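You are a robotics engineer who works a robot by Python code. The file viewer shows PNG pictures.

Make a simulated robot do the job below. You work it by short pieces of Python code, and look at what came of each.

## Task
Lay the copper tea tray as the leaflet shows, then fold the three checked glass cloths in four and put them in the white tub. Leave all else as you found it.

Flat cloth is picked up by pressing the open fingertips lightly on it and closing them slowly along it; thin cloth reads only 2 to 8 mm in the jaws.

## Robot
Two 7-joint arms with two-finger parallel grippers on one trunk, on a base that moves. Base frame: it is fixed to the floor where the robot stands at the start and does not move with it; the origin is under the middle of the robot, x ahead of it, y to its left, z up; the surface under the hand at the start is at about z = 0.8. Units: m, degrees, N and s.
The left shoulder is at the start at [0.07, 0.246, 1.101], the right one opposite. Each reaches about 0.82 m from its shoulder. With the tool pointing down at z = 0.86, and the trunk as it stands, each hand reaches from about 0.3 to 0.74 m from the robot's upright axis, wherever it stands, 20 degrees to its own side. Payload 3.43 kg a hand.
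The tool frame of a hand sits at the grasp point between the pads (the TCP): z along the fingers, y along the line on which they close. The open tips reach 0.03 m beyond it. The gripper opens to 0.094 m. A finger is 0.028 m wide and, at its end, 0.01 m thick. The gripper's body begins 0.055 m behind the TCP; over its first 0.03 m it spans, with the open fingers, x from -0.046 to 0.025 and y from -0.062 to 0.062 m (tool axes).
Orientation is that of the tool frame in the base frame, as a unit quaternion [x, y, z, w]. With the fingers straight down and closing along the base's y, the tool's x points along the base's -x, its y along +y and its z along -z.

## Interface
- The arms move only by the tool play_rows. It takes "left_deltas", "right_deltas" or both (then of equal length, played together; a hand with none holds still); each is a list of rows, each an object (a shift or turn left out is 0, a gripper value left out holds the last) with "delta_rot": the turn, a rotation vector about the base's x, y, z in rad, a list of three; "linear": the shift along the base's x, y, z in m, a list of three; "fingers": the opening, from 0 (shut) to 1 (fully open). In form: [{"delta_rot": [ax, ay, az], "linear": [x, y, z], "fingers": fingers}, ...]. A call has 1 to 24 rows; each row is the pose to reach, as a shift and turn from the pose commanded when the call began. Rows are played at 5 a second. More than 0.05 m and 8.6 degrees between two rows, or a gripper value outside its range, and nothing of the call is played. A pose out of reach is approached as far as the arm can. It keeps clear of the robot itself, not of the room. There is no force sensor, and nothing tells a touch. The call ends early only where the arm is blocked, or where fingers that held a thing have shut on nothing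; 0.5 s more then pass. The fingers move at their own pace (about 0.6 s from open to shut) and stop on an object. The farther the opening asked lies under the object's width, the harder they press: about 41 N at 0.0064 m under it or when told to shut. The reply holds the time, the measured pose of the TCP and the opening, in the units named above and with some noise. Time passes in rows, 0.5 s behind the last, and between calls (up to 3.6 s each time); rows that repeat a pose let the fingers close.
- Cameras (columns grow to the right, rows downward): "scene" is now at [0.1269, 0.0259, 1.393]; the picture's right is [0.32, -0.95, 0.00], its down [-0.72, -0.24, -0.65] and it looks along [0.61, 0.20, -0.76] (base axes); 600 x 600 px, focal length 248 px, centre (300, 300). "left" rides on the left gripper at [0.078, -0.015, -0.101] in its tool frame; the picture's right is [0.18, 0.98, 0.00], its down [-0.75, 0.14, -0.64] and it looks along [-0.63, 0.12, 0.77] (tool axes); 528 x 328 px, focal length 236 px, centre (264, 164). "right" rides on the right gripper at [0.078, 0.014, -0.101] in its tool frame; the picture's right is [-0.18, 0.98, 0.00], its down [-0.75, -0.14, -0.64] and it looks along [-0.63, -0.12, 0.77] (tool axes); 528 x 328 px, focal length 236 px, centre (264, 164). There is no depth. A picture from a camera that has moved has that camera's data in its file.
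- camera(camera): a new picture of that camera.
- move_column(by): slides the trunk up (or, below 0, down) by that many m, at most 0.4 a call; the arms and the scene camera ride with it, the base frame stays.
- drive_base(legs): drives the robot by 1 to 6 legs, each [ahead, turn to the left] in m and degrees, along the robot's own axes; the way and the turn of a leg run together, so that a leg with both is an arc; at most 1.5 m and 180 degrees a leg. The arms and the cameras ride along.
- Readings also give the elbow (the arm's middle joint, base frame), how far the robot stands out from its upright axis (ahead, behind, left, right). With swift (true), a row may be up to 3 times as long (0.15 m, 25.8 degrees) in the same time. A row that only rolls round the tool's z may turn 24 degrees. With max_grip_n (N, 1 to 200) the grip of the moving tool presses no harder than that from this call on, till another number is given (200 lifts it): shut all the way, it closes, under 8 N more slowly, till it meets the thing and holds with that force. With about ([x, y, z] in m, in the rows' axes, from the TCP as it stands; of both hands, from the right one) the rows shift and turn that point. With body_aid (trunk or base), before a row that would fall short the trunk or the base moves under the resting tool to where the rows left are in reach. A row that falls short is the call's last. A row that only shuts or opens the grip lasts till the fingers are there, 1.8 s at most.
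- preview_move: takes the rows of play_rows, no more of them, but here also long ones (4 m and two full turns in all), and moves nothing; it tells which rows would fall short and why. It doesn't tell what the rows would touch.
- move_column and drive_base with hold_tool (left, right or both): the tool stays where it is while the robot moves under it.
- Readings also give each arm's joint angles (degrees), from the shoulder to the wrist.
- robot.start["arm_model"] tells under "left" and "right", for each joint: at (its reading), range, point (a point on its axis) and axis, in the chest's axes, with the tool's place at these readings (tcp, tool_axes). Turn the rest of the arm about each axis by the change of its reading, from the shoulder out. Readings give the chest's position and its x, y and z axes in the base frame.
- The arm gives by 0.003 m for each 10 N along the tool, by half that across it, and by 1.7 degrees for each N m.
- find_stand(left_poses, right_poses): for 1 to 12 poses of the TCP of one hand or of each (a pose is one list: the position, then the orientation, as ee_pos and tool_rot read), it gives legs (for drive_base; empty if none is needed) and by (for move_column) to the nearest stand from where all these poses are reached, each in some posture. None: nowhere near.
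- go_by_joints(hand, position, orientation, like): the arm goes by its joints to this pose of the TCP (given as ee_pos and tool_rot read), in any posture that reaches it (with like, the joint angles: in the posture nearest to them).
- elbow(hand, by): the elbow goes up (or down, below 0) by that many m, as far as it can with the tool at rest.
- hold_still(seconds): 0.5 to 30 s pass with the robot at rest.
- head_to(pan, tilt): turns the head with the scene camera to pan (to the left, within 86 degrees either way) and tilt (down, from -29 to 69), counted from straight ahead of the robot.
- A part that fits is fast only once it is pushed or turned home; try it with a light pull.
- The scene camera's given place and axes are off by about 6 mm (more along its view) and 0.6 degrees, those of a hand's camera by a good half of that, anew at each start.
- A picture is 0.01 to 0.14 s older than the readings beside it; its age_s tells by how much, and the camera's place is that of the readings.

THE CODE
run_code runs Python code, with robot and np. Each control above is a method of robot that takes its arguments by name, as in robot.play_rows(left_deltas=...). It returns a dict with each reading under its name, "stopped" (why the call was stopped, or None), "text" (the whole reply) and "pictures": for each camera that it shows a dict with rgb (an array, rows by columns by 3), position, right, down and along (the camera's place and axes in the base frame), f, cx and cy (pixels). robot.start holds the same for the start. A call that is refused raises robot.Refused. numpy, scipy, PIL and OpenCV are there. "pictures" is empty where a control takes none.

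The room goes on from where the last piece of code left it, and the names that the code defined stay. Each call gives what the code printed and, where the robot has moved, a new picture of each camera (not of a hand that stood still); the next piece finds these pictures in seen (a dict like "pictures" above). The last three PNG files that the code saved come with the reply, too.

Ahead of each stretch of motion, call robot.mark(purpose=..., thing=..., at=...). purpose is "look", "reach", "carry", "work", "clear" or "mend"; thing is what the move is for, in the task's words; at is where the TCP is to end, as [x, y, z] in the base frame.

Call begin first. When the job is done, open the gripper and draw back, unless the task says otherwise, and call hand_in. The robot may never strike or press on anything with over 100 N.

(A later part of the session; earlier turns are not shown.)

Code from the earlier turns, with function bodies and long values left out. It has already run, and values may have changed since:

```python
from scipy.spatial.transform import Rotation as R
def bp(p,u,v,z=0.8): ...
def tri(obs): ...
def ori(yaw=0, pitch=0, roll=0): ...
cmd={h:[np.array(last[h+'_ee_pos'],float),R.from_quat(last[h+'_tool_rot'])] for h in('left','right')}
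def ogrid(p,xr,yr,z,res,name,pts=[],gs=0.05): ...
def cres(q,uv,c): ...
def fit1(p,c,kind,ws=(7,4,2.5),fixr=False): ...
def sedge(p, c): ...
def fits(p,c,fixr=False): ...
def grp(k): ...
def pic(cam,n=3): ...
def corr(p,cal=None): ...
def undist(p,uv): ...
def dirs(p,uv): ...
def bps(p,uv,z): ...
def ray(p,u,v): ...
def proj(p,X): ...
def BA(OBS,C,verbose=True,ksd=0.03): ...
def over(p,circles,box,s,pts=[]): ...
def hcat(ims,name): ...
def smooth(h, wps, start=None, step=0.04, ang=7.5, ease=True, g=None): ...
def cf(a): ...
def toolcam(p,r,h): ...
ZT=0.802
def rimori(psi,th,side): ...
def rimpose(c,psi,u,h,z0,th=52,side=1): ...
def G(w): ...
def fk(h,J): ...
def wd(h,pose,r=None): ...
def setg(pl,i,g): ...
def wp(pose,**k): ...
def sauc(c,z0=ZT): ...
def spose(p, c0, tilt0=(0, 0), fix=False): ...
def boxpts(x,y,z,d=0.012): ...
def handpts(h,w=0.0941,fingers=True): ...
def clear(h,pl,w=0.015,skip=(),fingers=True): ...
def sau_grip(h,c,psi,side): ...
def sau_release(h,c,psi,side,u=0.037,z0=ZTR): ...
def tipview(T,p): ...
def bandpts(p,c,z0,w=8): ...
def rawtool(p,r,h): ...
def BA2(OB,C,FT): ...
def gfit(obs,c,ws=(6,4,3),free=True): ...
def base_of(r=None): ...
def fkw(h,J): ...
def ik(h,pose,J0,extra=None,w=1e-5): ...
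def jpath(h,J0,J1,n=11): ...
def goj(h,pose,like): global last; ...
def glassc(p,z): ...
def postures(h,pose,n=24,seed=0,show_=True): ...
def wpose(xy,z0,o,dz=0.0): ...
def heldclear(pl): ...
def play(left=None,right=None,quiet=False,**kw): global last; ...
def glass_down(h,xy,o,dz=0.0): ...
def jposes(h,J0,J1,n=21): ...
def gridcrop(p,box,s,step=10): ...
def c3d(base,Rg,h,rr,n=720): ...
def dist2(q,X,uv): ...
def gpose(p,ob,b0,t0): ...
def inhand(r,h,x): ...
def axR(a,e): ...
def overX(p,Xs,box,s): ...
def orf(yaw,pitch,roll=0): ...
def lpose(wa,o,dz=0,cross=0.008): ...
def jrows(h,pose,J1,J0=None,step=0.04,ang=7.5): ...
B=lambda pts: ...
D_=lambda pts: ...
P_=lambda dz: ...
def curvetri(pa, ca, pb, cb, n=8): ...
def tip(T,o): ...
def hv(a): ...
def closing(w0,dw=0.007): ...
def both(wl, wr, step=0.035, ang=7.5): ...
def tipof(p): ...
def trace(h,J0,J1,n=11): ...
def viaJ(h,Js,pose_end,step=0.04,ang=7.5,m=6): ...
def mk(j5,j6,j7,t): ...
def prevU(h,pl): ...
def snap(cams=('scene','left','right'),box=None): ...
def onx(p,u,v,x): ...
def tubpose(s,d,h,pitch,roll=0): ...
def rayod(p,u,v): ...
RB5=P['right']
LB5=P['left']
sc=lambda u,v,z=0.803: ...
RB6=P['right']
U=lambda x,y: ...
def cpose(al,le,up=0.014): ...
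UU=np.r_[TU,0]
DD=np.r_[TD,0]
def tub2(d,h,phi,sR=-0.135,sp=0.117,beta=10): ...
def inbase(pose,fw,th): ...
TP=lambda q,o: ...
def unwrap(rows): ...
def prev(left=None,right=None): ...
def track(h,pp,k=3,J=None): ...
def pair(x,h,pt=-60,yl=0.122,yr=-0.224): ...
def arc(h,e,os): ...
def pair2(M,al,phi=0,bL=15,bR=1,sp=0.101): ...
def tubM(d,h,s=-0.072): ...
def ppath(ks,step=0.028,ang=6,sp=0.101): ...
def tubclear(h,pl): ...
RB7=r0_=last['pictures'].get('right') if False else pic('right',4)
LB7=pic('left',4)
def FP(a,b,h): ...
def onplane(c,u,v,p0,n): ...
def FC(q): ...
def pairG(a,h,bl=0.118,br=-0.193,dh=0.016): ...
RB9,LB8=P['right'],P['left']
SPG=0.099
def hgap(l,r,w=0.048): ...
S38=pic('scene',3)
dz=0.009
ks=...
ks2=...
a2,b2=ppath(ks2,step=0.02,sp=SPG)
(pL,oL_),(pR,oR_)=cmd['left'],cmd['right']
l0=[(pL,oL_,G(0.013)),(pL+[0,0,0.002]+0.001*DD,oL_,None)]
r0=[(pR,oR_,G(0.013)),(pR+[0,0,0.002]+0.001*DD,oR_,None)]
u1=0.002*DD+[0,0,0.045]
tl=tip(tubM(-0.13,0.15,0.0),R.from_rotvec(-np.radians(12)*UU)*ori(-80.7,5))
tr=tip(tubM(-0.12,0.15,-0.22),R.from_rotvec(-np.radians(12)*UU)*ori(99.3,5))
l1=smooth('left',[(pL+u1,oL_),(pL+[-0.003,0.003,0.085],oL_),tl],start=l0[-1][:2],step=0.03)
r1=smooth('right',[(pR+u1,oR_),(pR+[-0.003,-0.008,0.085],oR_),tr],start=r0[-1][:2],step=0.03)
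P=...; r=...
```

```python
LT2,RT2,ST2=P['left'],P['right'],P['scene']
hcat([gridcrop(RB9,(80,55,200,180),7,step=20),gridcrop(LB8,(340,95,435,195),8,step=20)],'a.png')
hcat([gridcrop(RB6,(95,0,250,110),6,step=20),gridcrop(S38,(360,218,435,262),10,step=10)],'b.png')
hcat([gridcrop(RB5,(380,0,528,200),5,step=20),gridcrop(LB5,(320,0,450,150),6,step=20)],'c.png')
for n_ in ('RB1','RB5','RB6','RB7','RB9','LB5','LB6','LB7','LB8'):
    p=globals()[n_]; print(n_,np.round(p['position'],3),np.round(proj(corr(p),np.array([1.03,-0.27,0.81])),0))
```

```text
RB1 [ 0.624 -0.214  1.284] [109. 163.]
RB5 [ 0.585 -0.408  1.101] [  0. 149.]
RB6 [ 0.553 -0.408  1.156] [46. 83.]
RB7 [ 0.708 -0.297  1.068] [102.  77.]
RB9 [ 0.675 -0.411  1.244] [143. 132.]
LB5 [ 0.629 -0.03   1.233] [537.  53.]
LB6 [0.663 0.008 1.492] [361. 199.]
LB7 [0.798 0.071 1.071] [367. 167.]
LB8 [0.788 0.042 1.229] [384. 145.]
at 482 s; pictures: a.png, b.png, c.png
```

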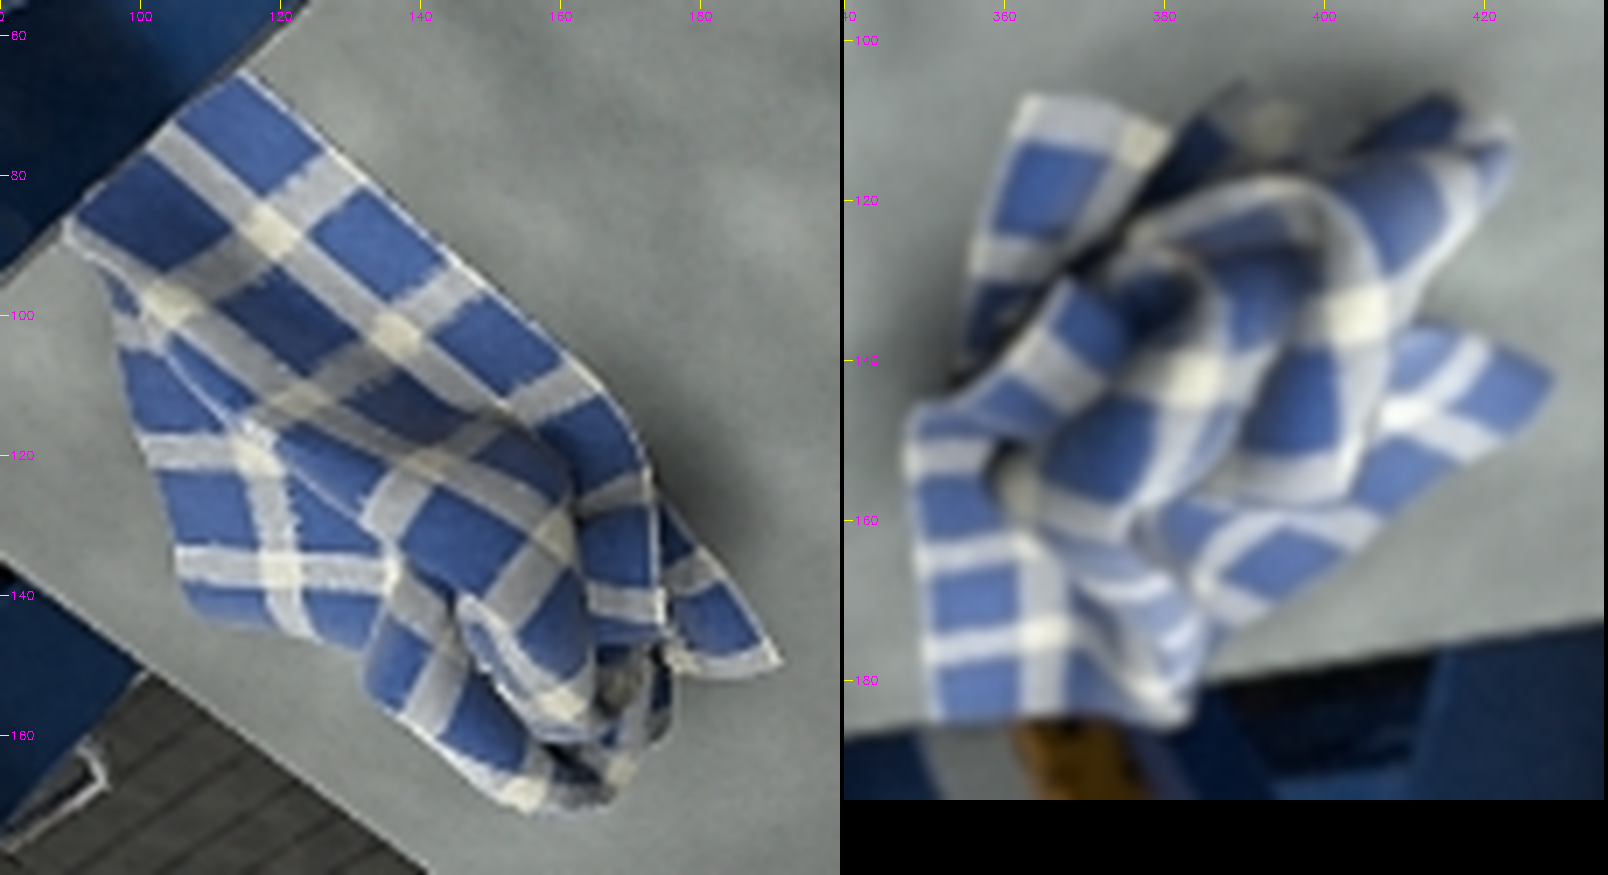

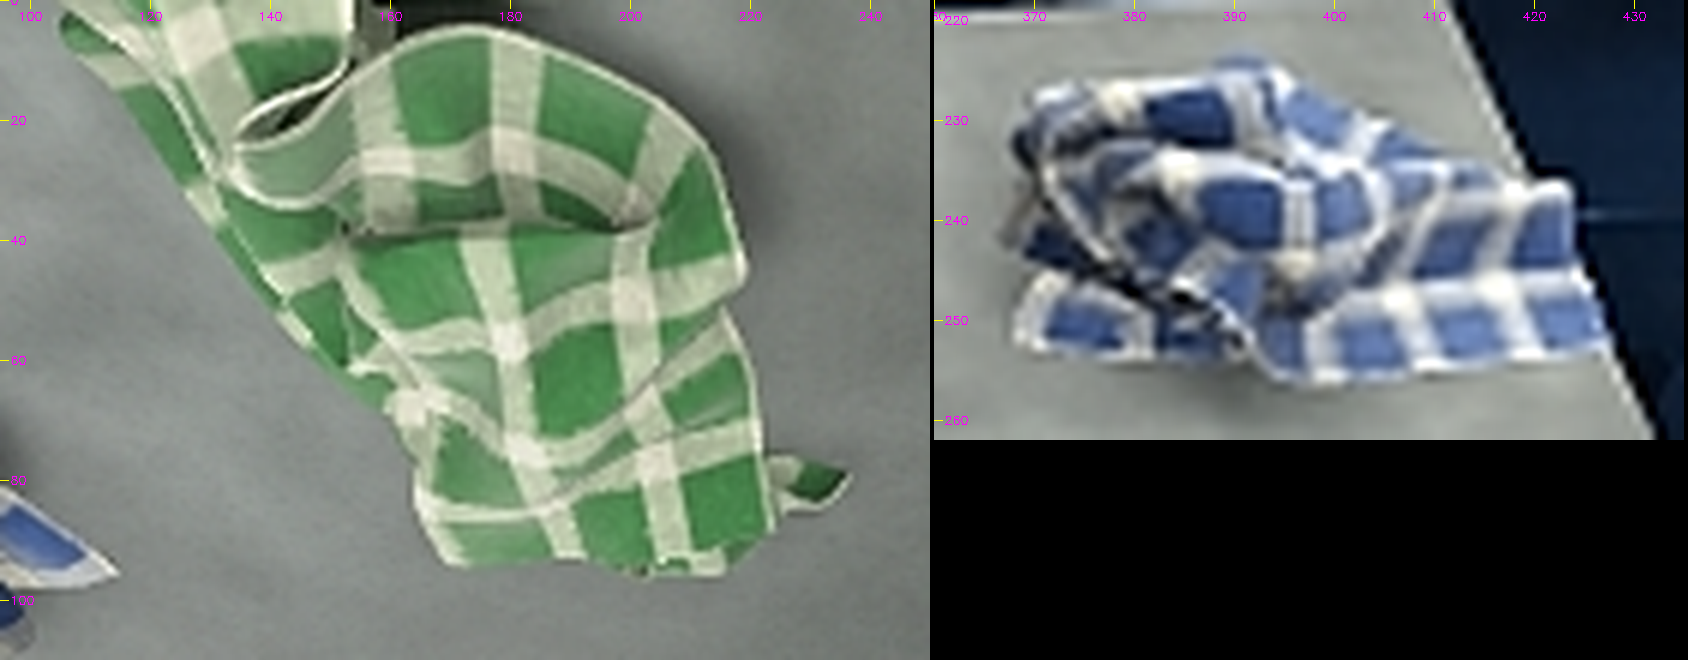

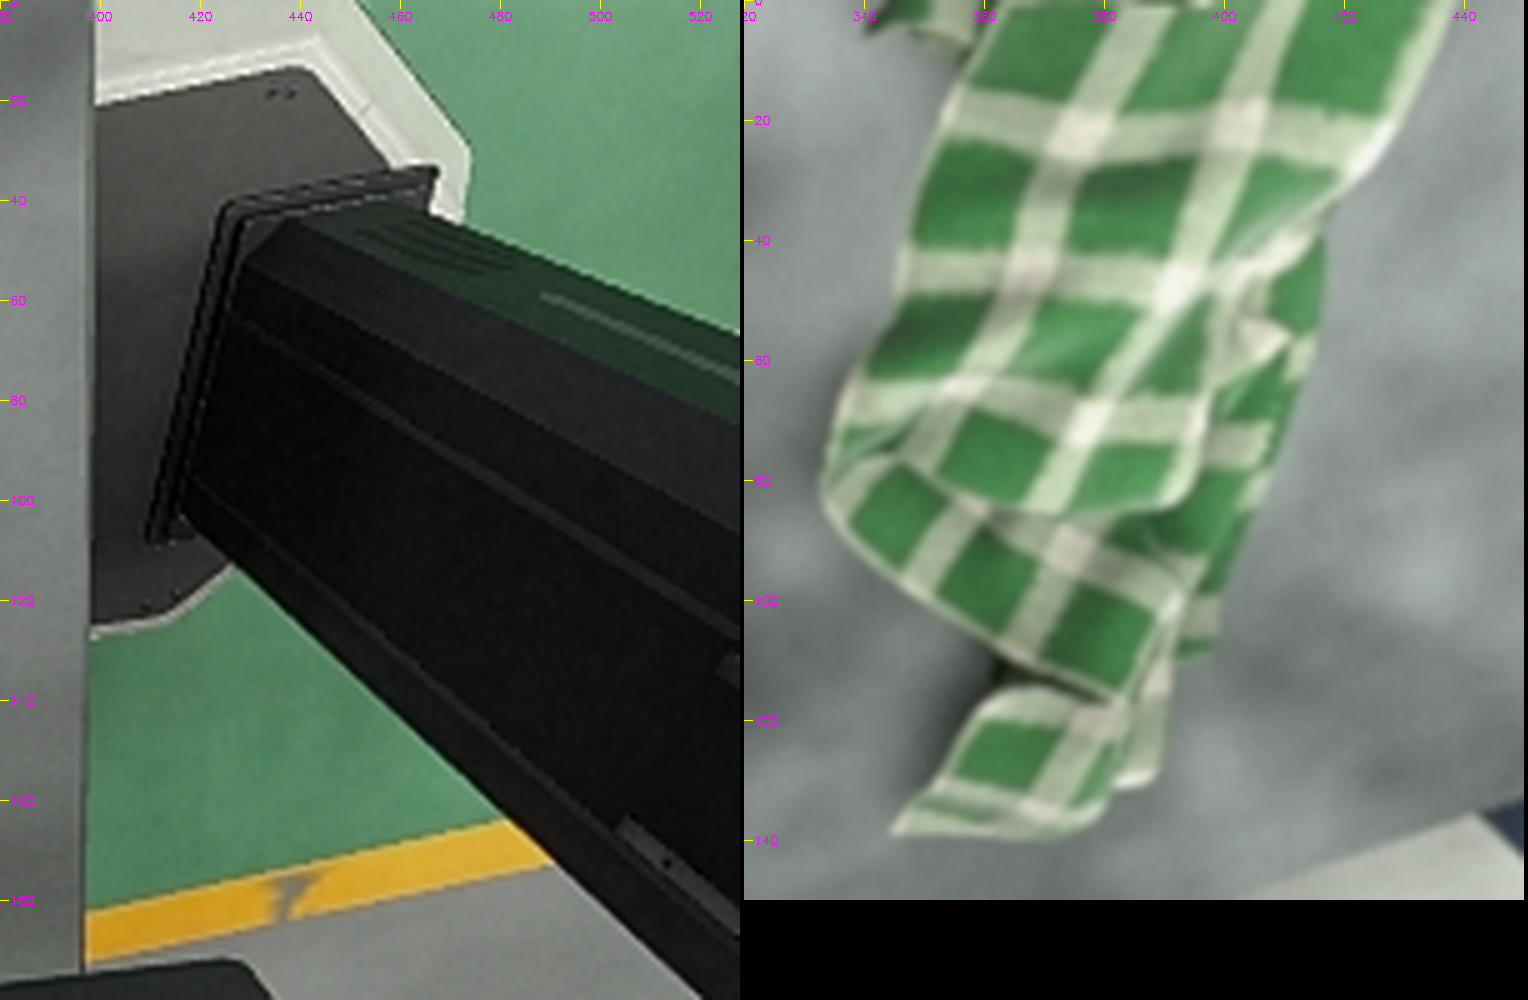

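```python
hcat([gridcrop(RB7,(10,0,190,140),5.5,step=20),gridcrop(LB7,(320,110,430,215),7.5,step=20)],'a.png')
ogrid(RB7,(0.90,1.16),(-0.42,-0.13),0.805,0.0003,'b.png',gs=0.02)
ogrid(RB9,(0.90,1.16),(-0.42,-0.13),0.805,0.0003,'c.png',gs=0.02)
```

```text
at 482 s; pictures: a.png, b.png, c.png
```

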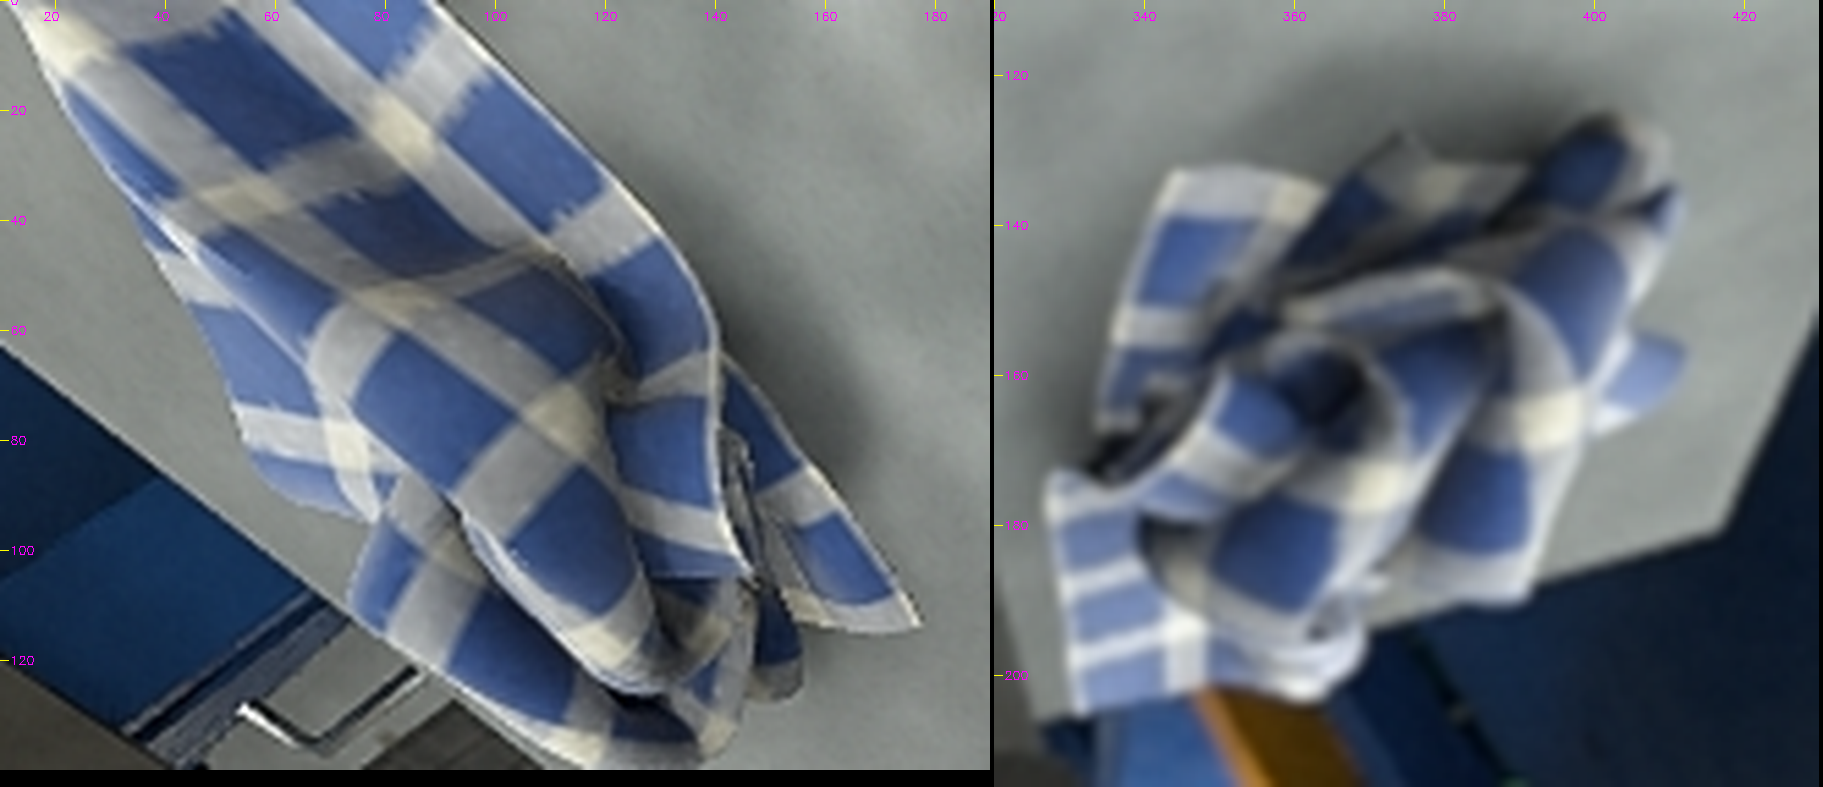

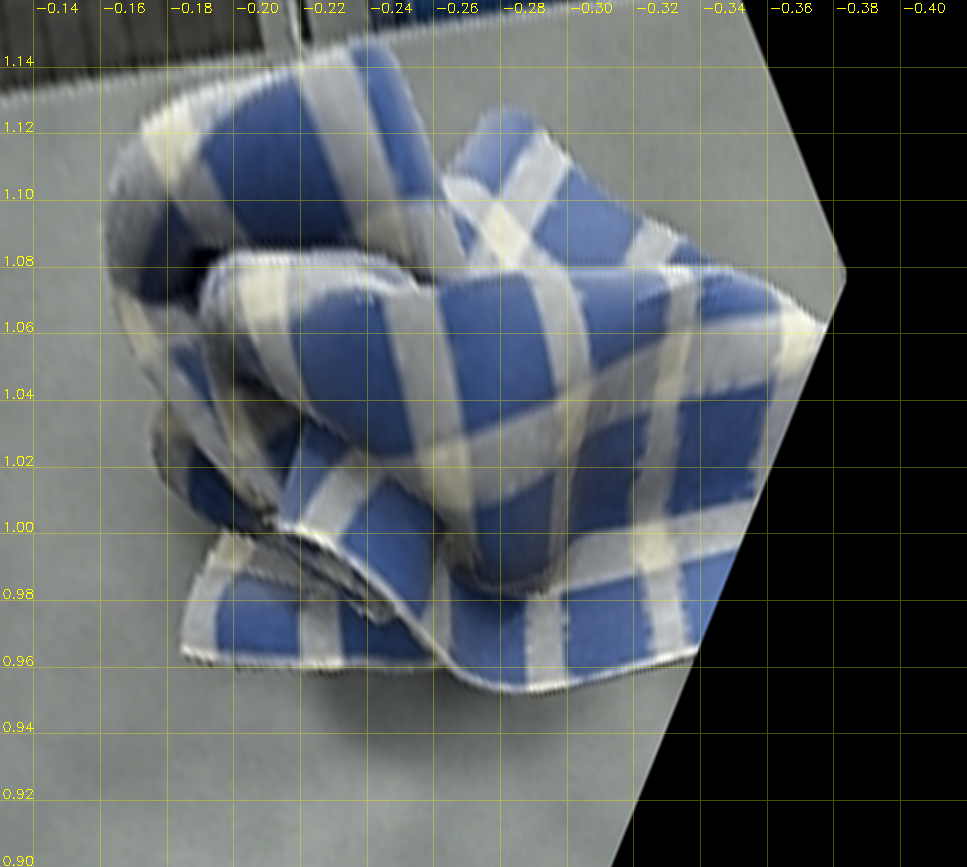

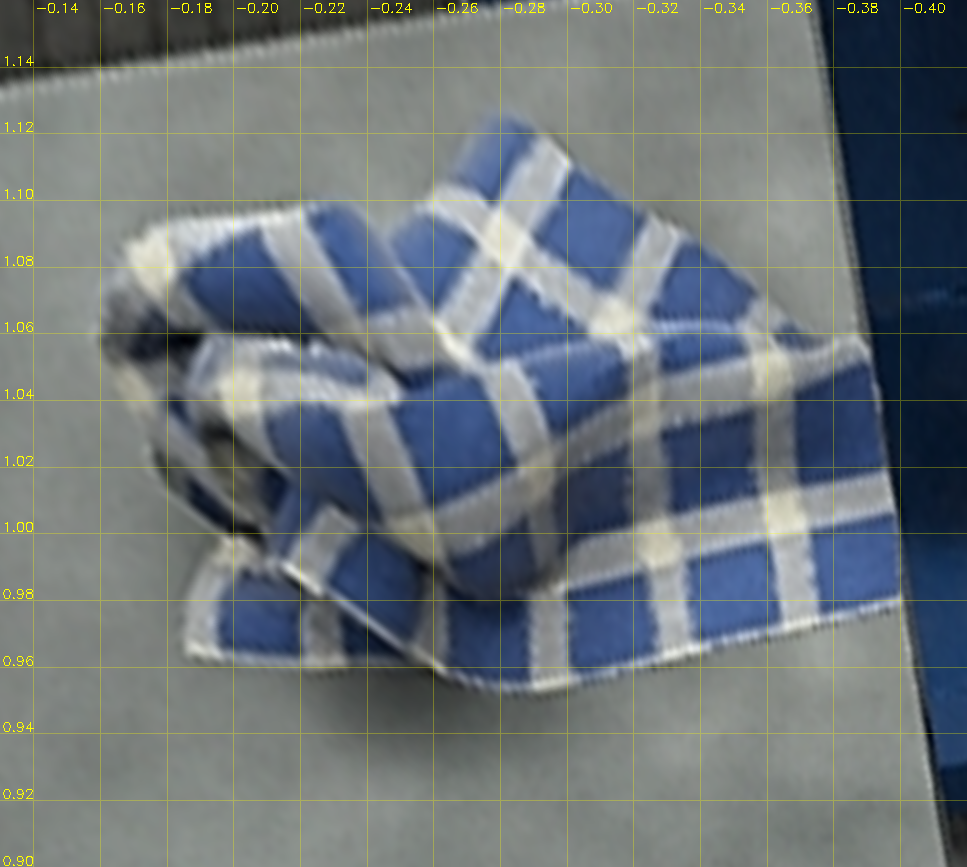

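```python
s_=corr(S38); print('B',bp(s_,368,253,0.804).round(3),'A',bp(s_,427,252.5,0.804).round(3))
oD=R.from_rotvec(-np.radians(30)*np.array([0,1,0]))*ori(92,0); print(oD.apply([0,0,1]))
c0=np.array([0.9805,-0.204,0.8055]); c1=np.array([0.605,-0.03,0.8055])
ap=smooth('right',[tip([0.90,-0.13,ZT+0.10],R.from_rotvec(-np.radians(25)*np.array([0,1,0]))*ori(95,2)),tip(c0+[-0.012,0,0.03],oD)],step=0.035,g=0.0)
dn=smooth('right',[tip(c0,oD)],start=ap[-1][:2],step=0.015)
dr=smooth('right',[tip([0.85,-0.17,0.8055],oD),tip([0.72,-0.10,0.8055],oD),tip(c1,oD)],start=dn[-1][:2],step=0.03)
r=prev(right=ap+dn+dr); clear('right',ap+dn+dr); track('right',ap+dn+dr,4); print(tubclear('right',ap+dn+dr))
```

```text
B [ 0.961 -0.179  0.804] A [ 0.98  -0.393  0.804]
[ 0.5   -0.    -0.866]
every row is in reach
right clear {} wd 0.338 0.598 n 29
right 0 [ 95.  35.  76.  84.  63.  80. 121.] 0.0 [ 0.59 -0.31  1.22]
right 4 [ 91.  44.  74.  82.  56.  68. 122.] 0.0 [ 0.57 -0.35  1.2 ]
right 8 [ 80.  41.  76.  60.  59.  52. 118.] 0.0 [ 0.57 -0.34  1.15]
right 12 [ 75.  35.  78.  47.  63.  47. 113.] 0.0 [ 0.58 -0.31  1.13]
right 16 [ 78.  47.  74.  77.  44.  52. 136.] 0.0 [ 0.56 -0.37  1.15]
right 20 [ 78.  54.  70. 103.  24.  65. 154.] 0.0 [ 0.54 -0.4   1.15]
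right 24 [ 77.  50.  67. 119.   9.  81. 166.] 0.0 [ 0.55 -0.38  1.14]
right 28 [ 70.  40.  68. 126.  -4. 100. 170.] 0.0 [ 0.56 -0.34  1.11]
0.0936
at 482 s; pictures: scene
```

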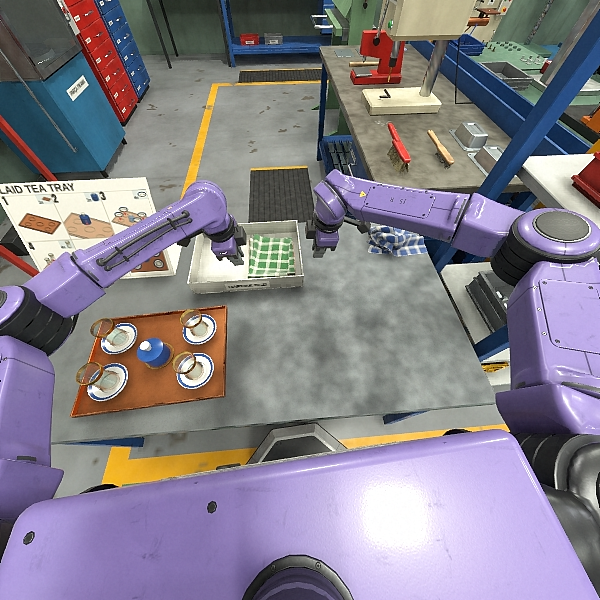

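```python
robot.mark(purpose='reach',thing='blue checked glass cloth',at=[float(x) for x in dn[-1][0]])
r=play(right=ap)
P=snap(('scene','right'),box=(330,200,450,280))
```

```text
t 485.6 stopped None
  left [0.7601, 0.2243, 0.9809] err [-0.0001  0.0007 -0.0003] 0.3deg w 0.0132 J [81.0, 28.7, 96.8, 80.8, -75.0, -95.3, -12.5] el [0.442, 0.425, 1.164]
  right [0.9529, -0.2028, 0.8607] err [-0.0006  0.0012 -0.0008] 0.2deg w 0.0 J [79.2, 39.7, 75.7, 57.4, 59.9, 50.1, 117.5] el [0.574, -0.333, 1.15]
at 486 s; pictures: scene, right, s.png, r.png
```

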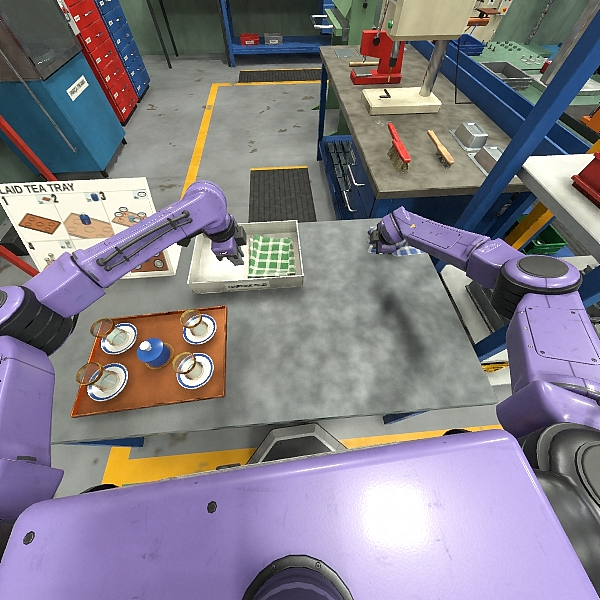

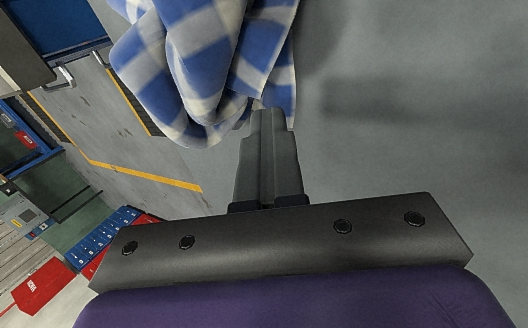

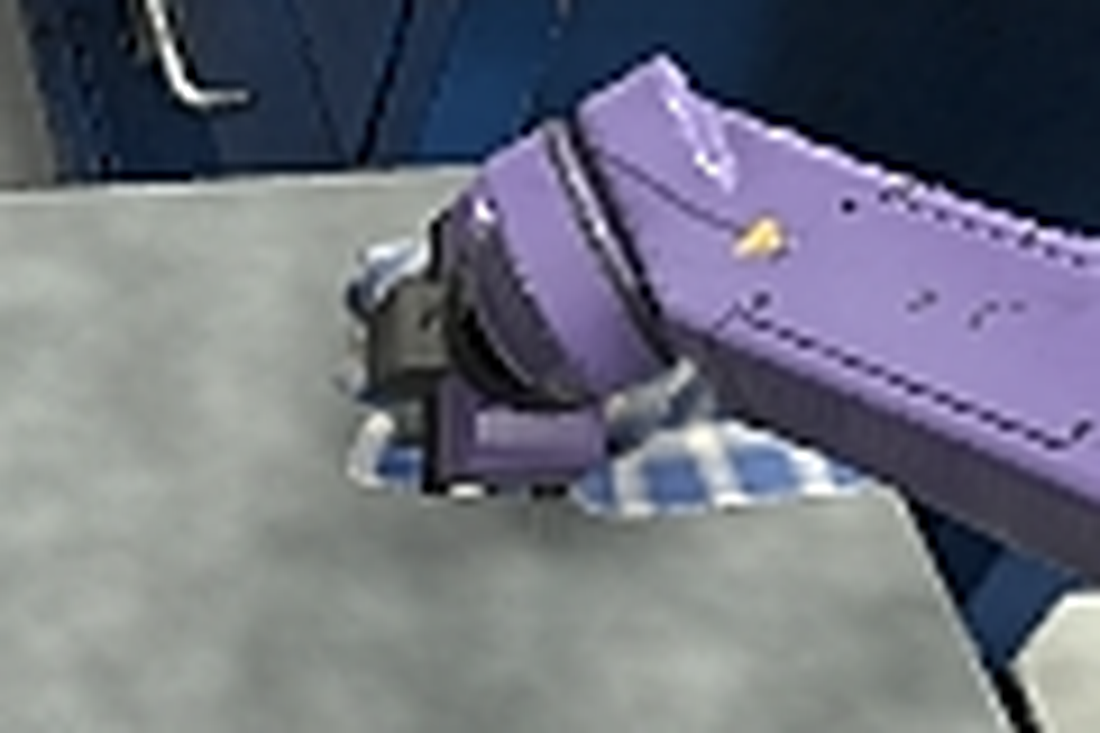

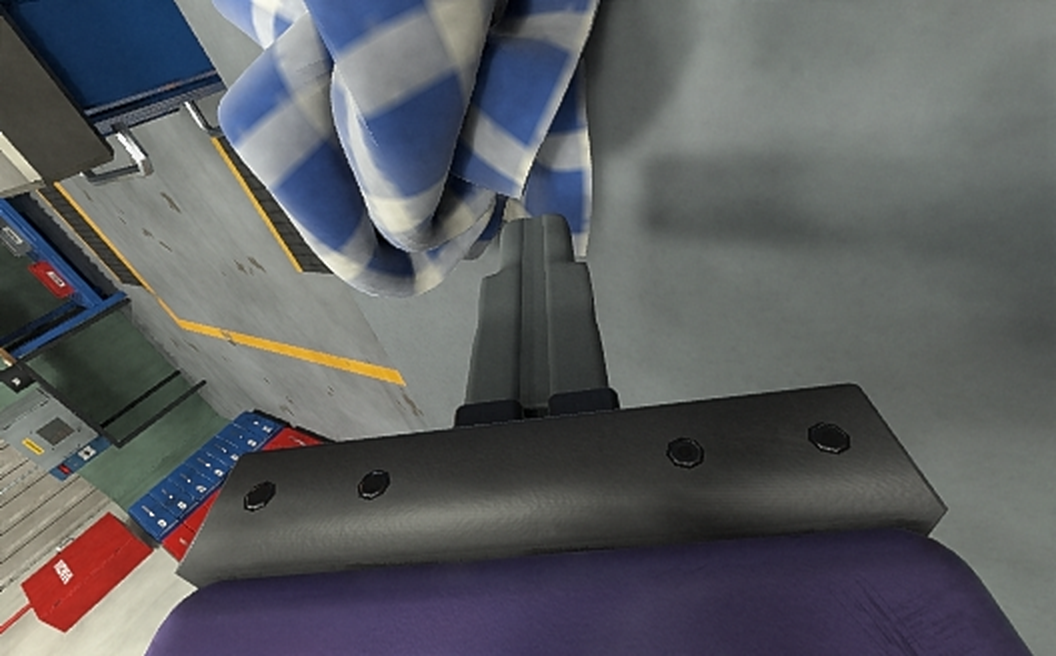

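```python
r_=corr(P['right'])
print(bp(r_,292.5,128,0.803).round(4),bp(r_,295.5,85,0.803).round(4))
X,e=tri([(r_,261,98.5),(corr(RB7),146,104.5),(corr(RB9),175,146)]); print('turn',X.round(3),np.round(e,4))
def dpose(p,phi,yaw=92):
    o=R.from_rotvec(-np.radians(phi)*np.array([0,1,0]))*ori(yaw,0)
    return tip(np.array([p[0],p[1],p[2] if len(p)>2 else 0.8006])+0.01*np.array([np.cos(np.radians(phi)),0,np.sin(np.radians(phi))]),o)
dn=smooth('right',[dpose([0.971,-0.199],30)],step=0.015)
dr=smooth('right',[dpose([0.84,-0.168],25),dpose([0.71,-0.10],18,95),dpose([0.60,-0.035],12,98)],start=dn[-1][:2],step=0.03)
r=prev(right=dn+dr); track('right',dn+dr,4)
```

```text
[ 0.9666 -0.1837  0.803 ] [ 0.9616 -0.2185  0.803 ]
turn [ 0.971 -0.223  0.835] [0.0012 0.0005 0.0013]
every row is in reach
right 0 [ 78.  38.  76.  55.  61.  49. 116.] 0.0 [ 0.58 -0.33  1.15]
right 4 [ 76.  37.  76.  55.  59.  48. 119.] 0.0 [ 0.58 -0.32  1.14]
right 8 [ 80.  50.  71.  88.  43.  59. 139.] 0.0 [ 0.55 -0.38  1.16]
right 12 [ 82.  51.  67. 106.  36.  70. 148.] 0.0 [ 0.55 -0.39  1.16]
right 16 [ 82.  45.  66. 117.  32.  80. 156.] 0.0 [ 0.56 -0.36  1.16]
right 18 [ 81.  41.  66. 120.  31.  83. 159.] 0.0 [ 0.57 -0.34  1.15]
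at 486 s; pictures: scene
```

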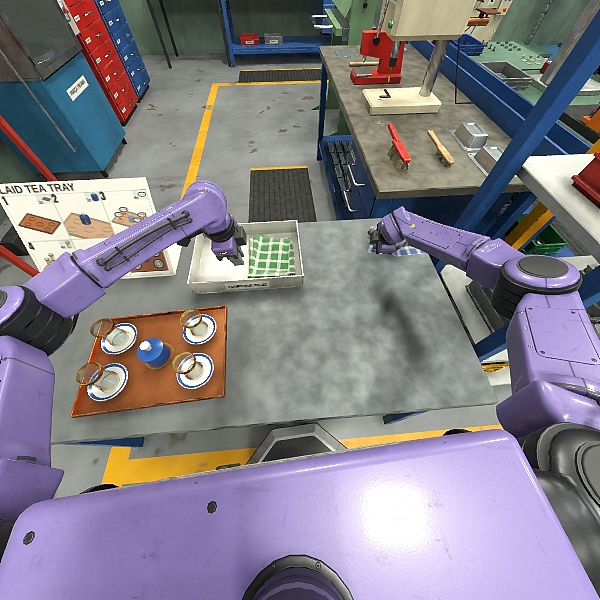

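```python
dn=smooth('right',[dpose([0.974,-0.200,0.8005],30)],step=0.015)
dr=smooth('right',[dpose([0.84,-0.168,0.8005],25),dpose([0.71,-0.10,0.8005],18,95),dpose([0.60,-0.035,0.8005],12,98)],start=dn[-1][:2],step=0.03)
robot.mark(purpose='carry',thing='blue checked glass cloth',at=[float(x) for x in dr[-1][0]])
r=play(right=dn+[dn[-1]]+dr)
P=snap(('scene','right'),box=(280,250,440,400))
```

```text
t 490.2 stopped None
  left [0.7598, 0.2243, 0.9812] err [-0.0004  0.0007 -0.    ] 0.1deg w 0.0132 J [81.0, 28.7, 96.7, 80.8, -75.0, -95.3, -12.5] el [0.442, 0.425, 1.164]
  right [0.6033, -0.0334, 0.8329] err [-0.0002  0.0016  0.001 ] 0.6deg w 0.0 J [82.1, 40.8, 64.7, 119.9, 31.8, 81.9, 160.7] el [0.572, -0.34, 1.158]
at 490 s; pictures: scene, right, s.png, r.png
```

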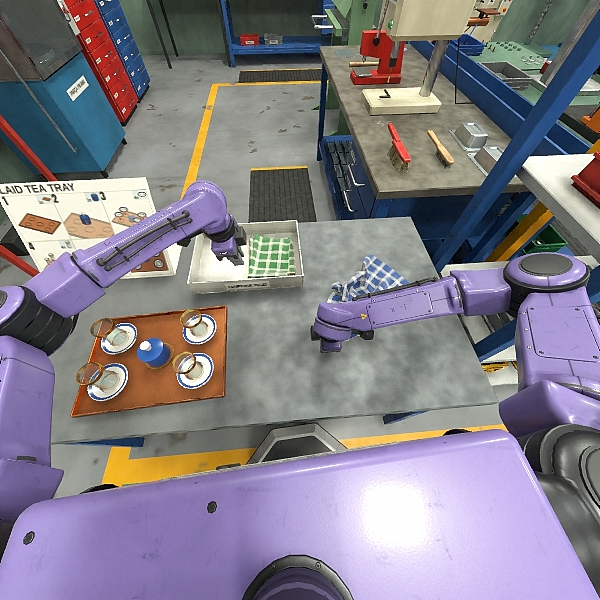

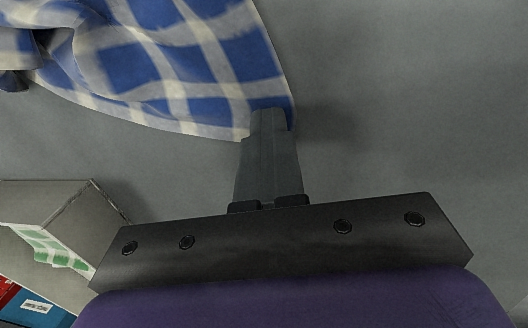

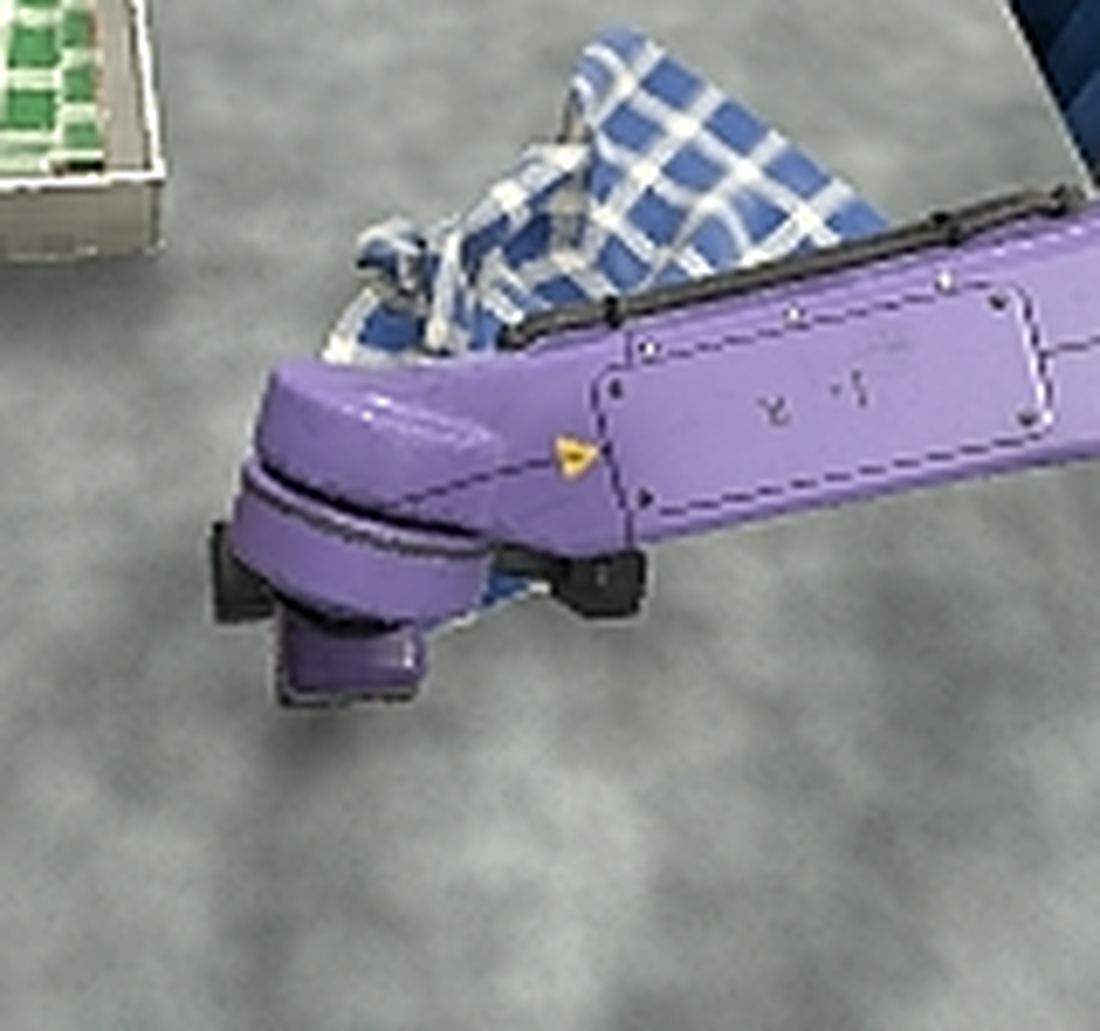

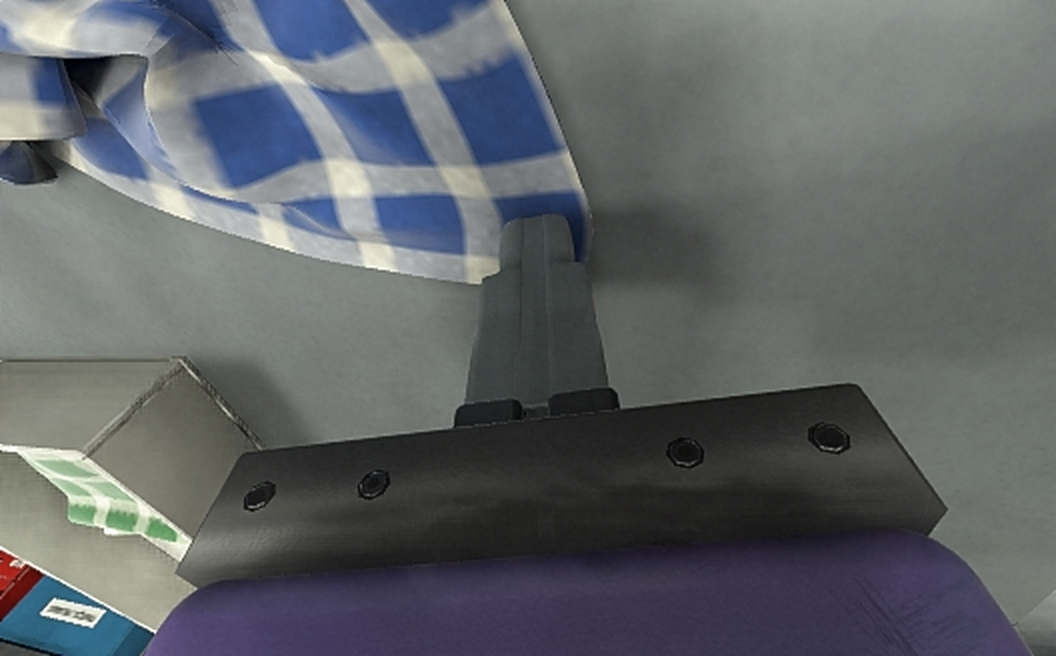

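```python
r_=corr(P['right']); RBB=P['right']
for nm,(u,v) in dict(e0=(588,255),e1=(592,215),e2=(568,150),e3=(505,0),s1=(478,284),s2=(370,267),s3=(270,246)).items(): print(nm,bp(r_,u/2,v/2,0.803).round(4))
ogrid(P['scene'],(0.55,0.98),(-0.42,0.05),0.805,0.0005,'c.png',gs=0.04)
```

```text
e0 [ 0.5933 -0.035   0.803 ]
e1 [ 0.5925 -0.0488  0.803 ]
e2 [ 0.5998 -0.0677  0.803 ]
e3 [ 0.6147 -0.102   0.803 ]
s1 [ 0.6314 -0.02    0.803 ]
s2 [ 0.672  -0.0234  0.803 ]
s3 [ 0.7112 -0.029   0.803 ]
at 490 s; pictures: c.png
```

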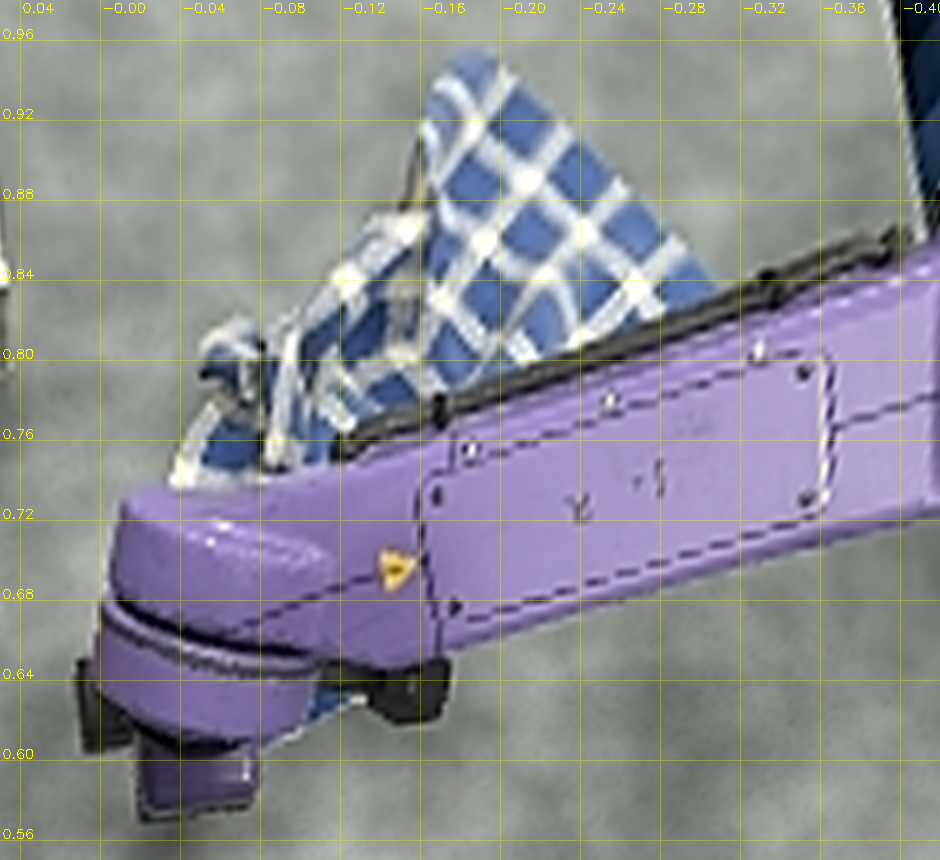

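```python
pR,oR_=cmd['right']
r1=smooth('right',[(pR+[0,0,0.04],oR_),tip([0.66,-0.17,ZT+0.10],ori(112,0,-4)),tip([0.765,-0.318,ZT+0.085],ori(128,0))],step=0.04); r1=setg(r1,3,G(0.048))
l1=smooth('left',[tip([0.69,0.11,ZT+0.14],ori(-80,2,5)),tip([0.618,-0.04,ZT+0.075],ori(-78,0))],step=0.03,g=G(0.048))
print(len(l1),len(r1),[float(x) for x in hgap(l1,r1)])
r=prev(left=l1,right=r1); clear('left',l1); print(tubclear('left',l1)); track('left',l1,4); track('right',r1,4)
if 'every row' in r['text'] and min(hgap(l1,r1))>0.08:
    robot.mark(purpose='reach',thing='blue checked glass cloth',at=[float(x) for x in r1[-1][0]])
    r=play(left=l1,right=r1)
    P=snap(box=(280,230,450,380))
```

```text
12 11 [0.151, 0.136, 0.138, 0.145, 0.156, 0.165, 0.175, 0.184, 0.195, 0.208, 0.205, 0.198]
every row is in reach
left clear {} wd 0.488 0.519 n 12
0.0913
left 0 [ 81.  28.  96.  83. -74. -96.  -9.] 0.0 [0.44 0.42 1.17]
left 4 [  84.   19.   91.   89.  -68. -102.    9.] 0.0 [0.47 0.38 1.17]
left 8 [  81.    6.   86.   85.  -69. -101.   21.] 0.0 [0.49 0.32 1.16]
left 11 [  79.   -4.   84.   79.  -69. -100.   25.] 0.0 [0.49 0.27 1.14]
right 0 [ 85.  42.  66. 122.  34.  84. 158.] 0.0 [ 0.57 -0.35  1.17]
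right 4 [ 98.  68.  66. 125.  54.  84. 116.] 0.0 [ 0.5  -0.45  1.21]
right 8 [100.  74.  64. 103.  64.  86.  73.] 0.0 [ 0.47 -0.47  1.21]
right 10 [100.  72.  63.  93.  67.  86.  59.] 0.0 [ 0.48 -0.46  1.21]
t 493.1 stopped None
  left [0.6177, -0.0393, 0.9067] err [-0.0003  0.0007 -0.0003] 0.3deg w 0.0482 J [78.9, -4.0, 83.8, 79.8, -69.7, -99.5, 25.5] el [0.491, 0.269, 1.144]
  right [0.765, -0.3162, 0.9163] err [ 0.      0.0018 -0.0007] 0.3deg w 0.0476 J [101.3, 71.6, 61.0, 92.7, 68.5, 84.9, 59.1] el [0.479, -0.459, 1.211]
at 493 s; pictures: scene, right, left, s.png, l.png, r.png
```

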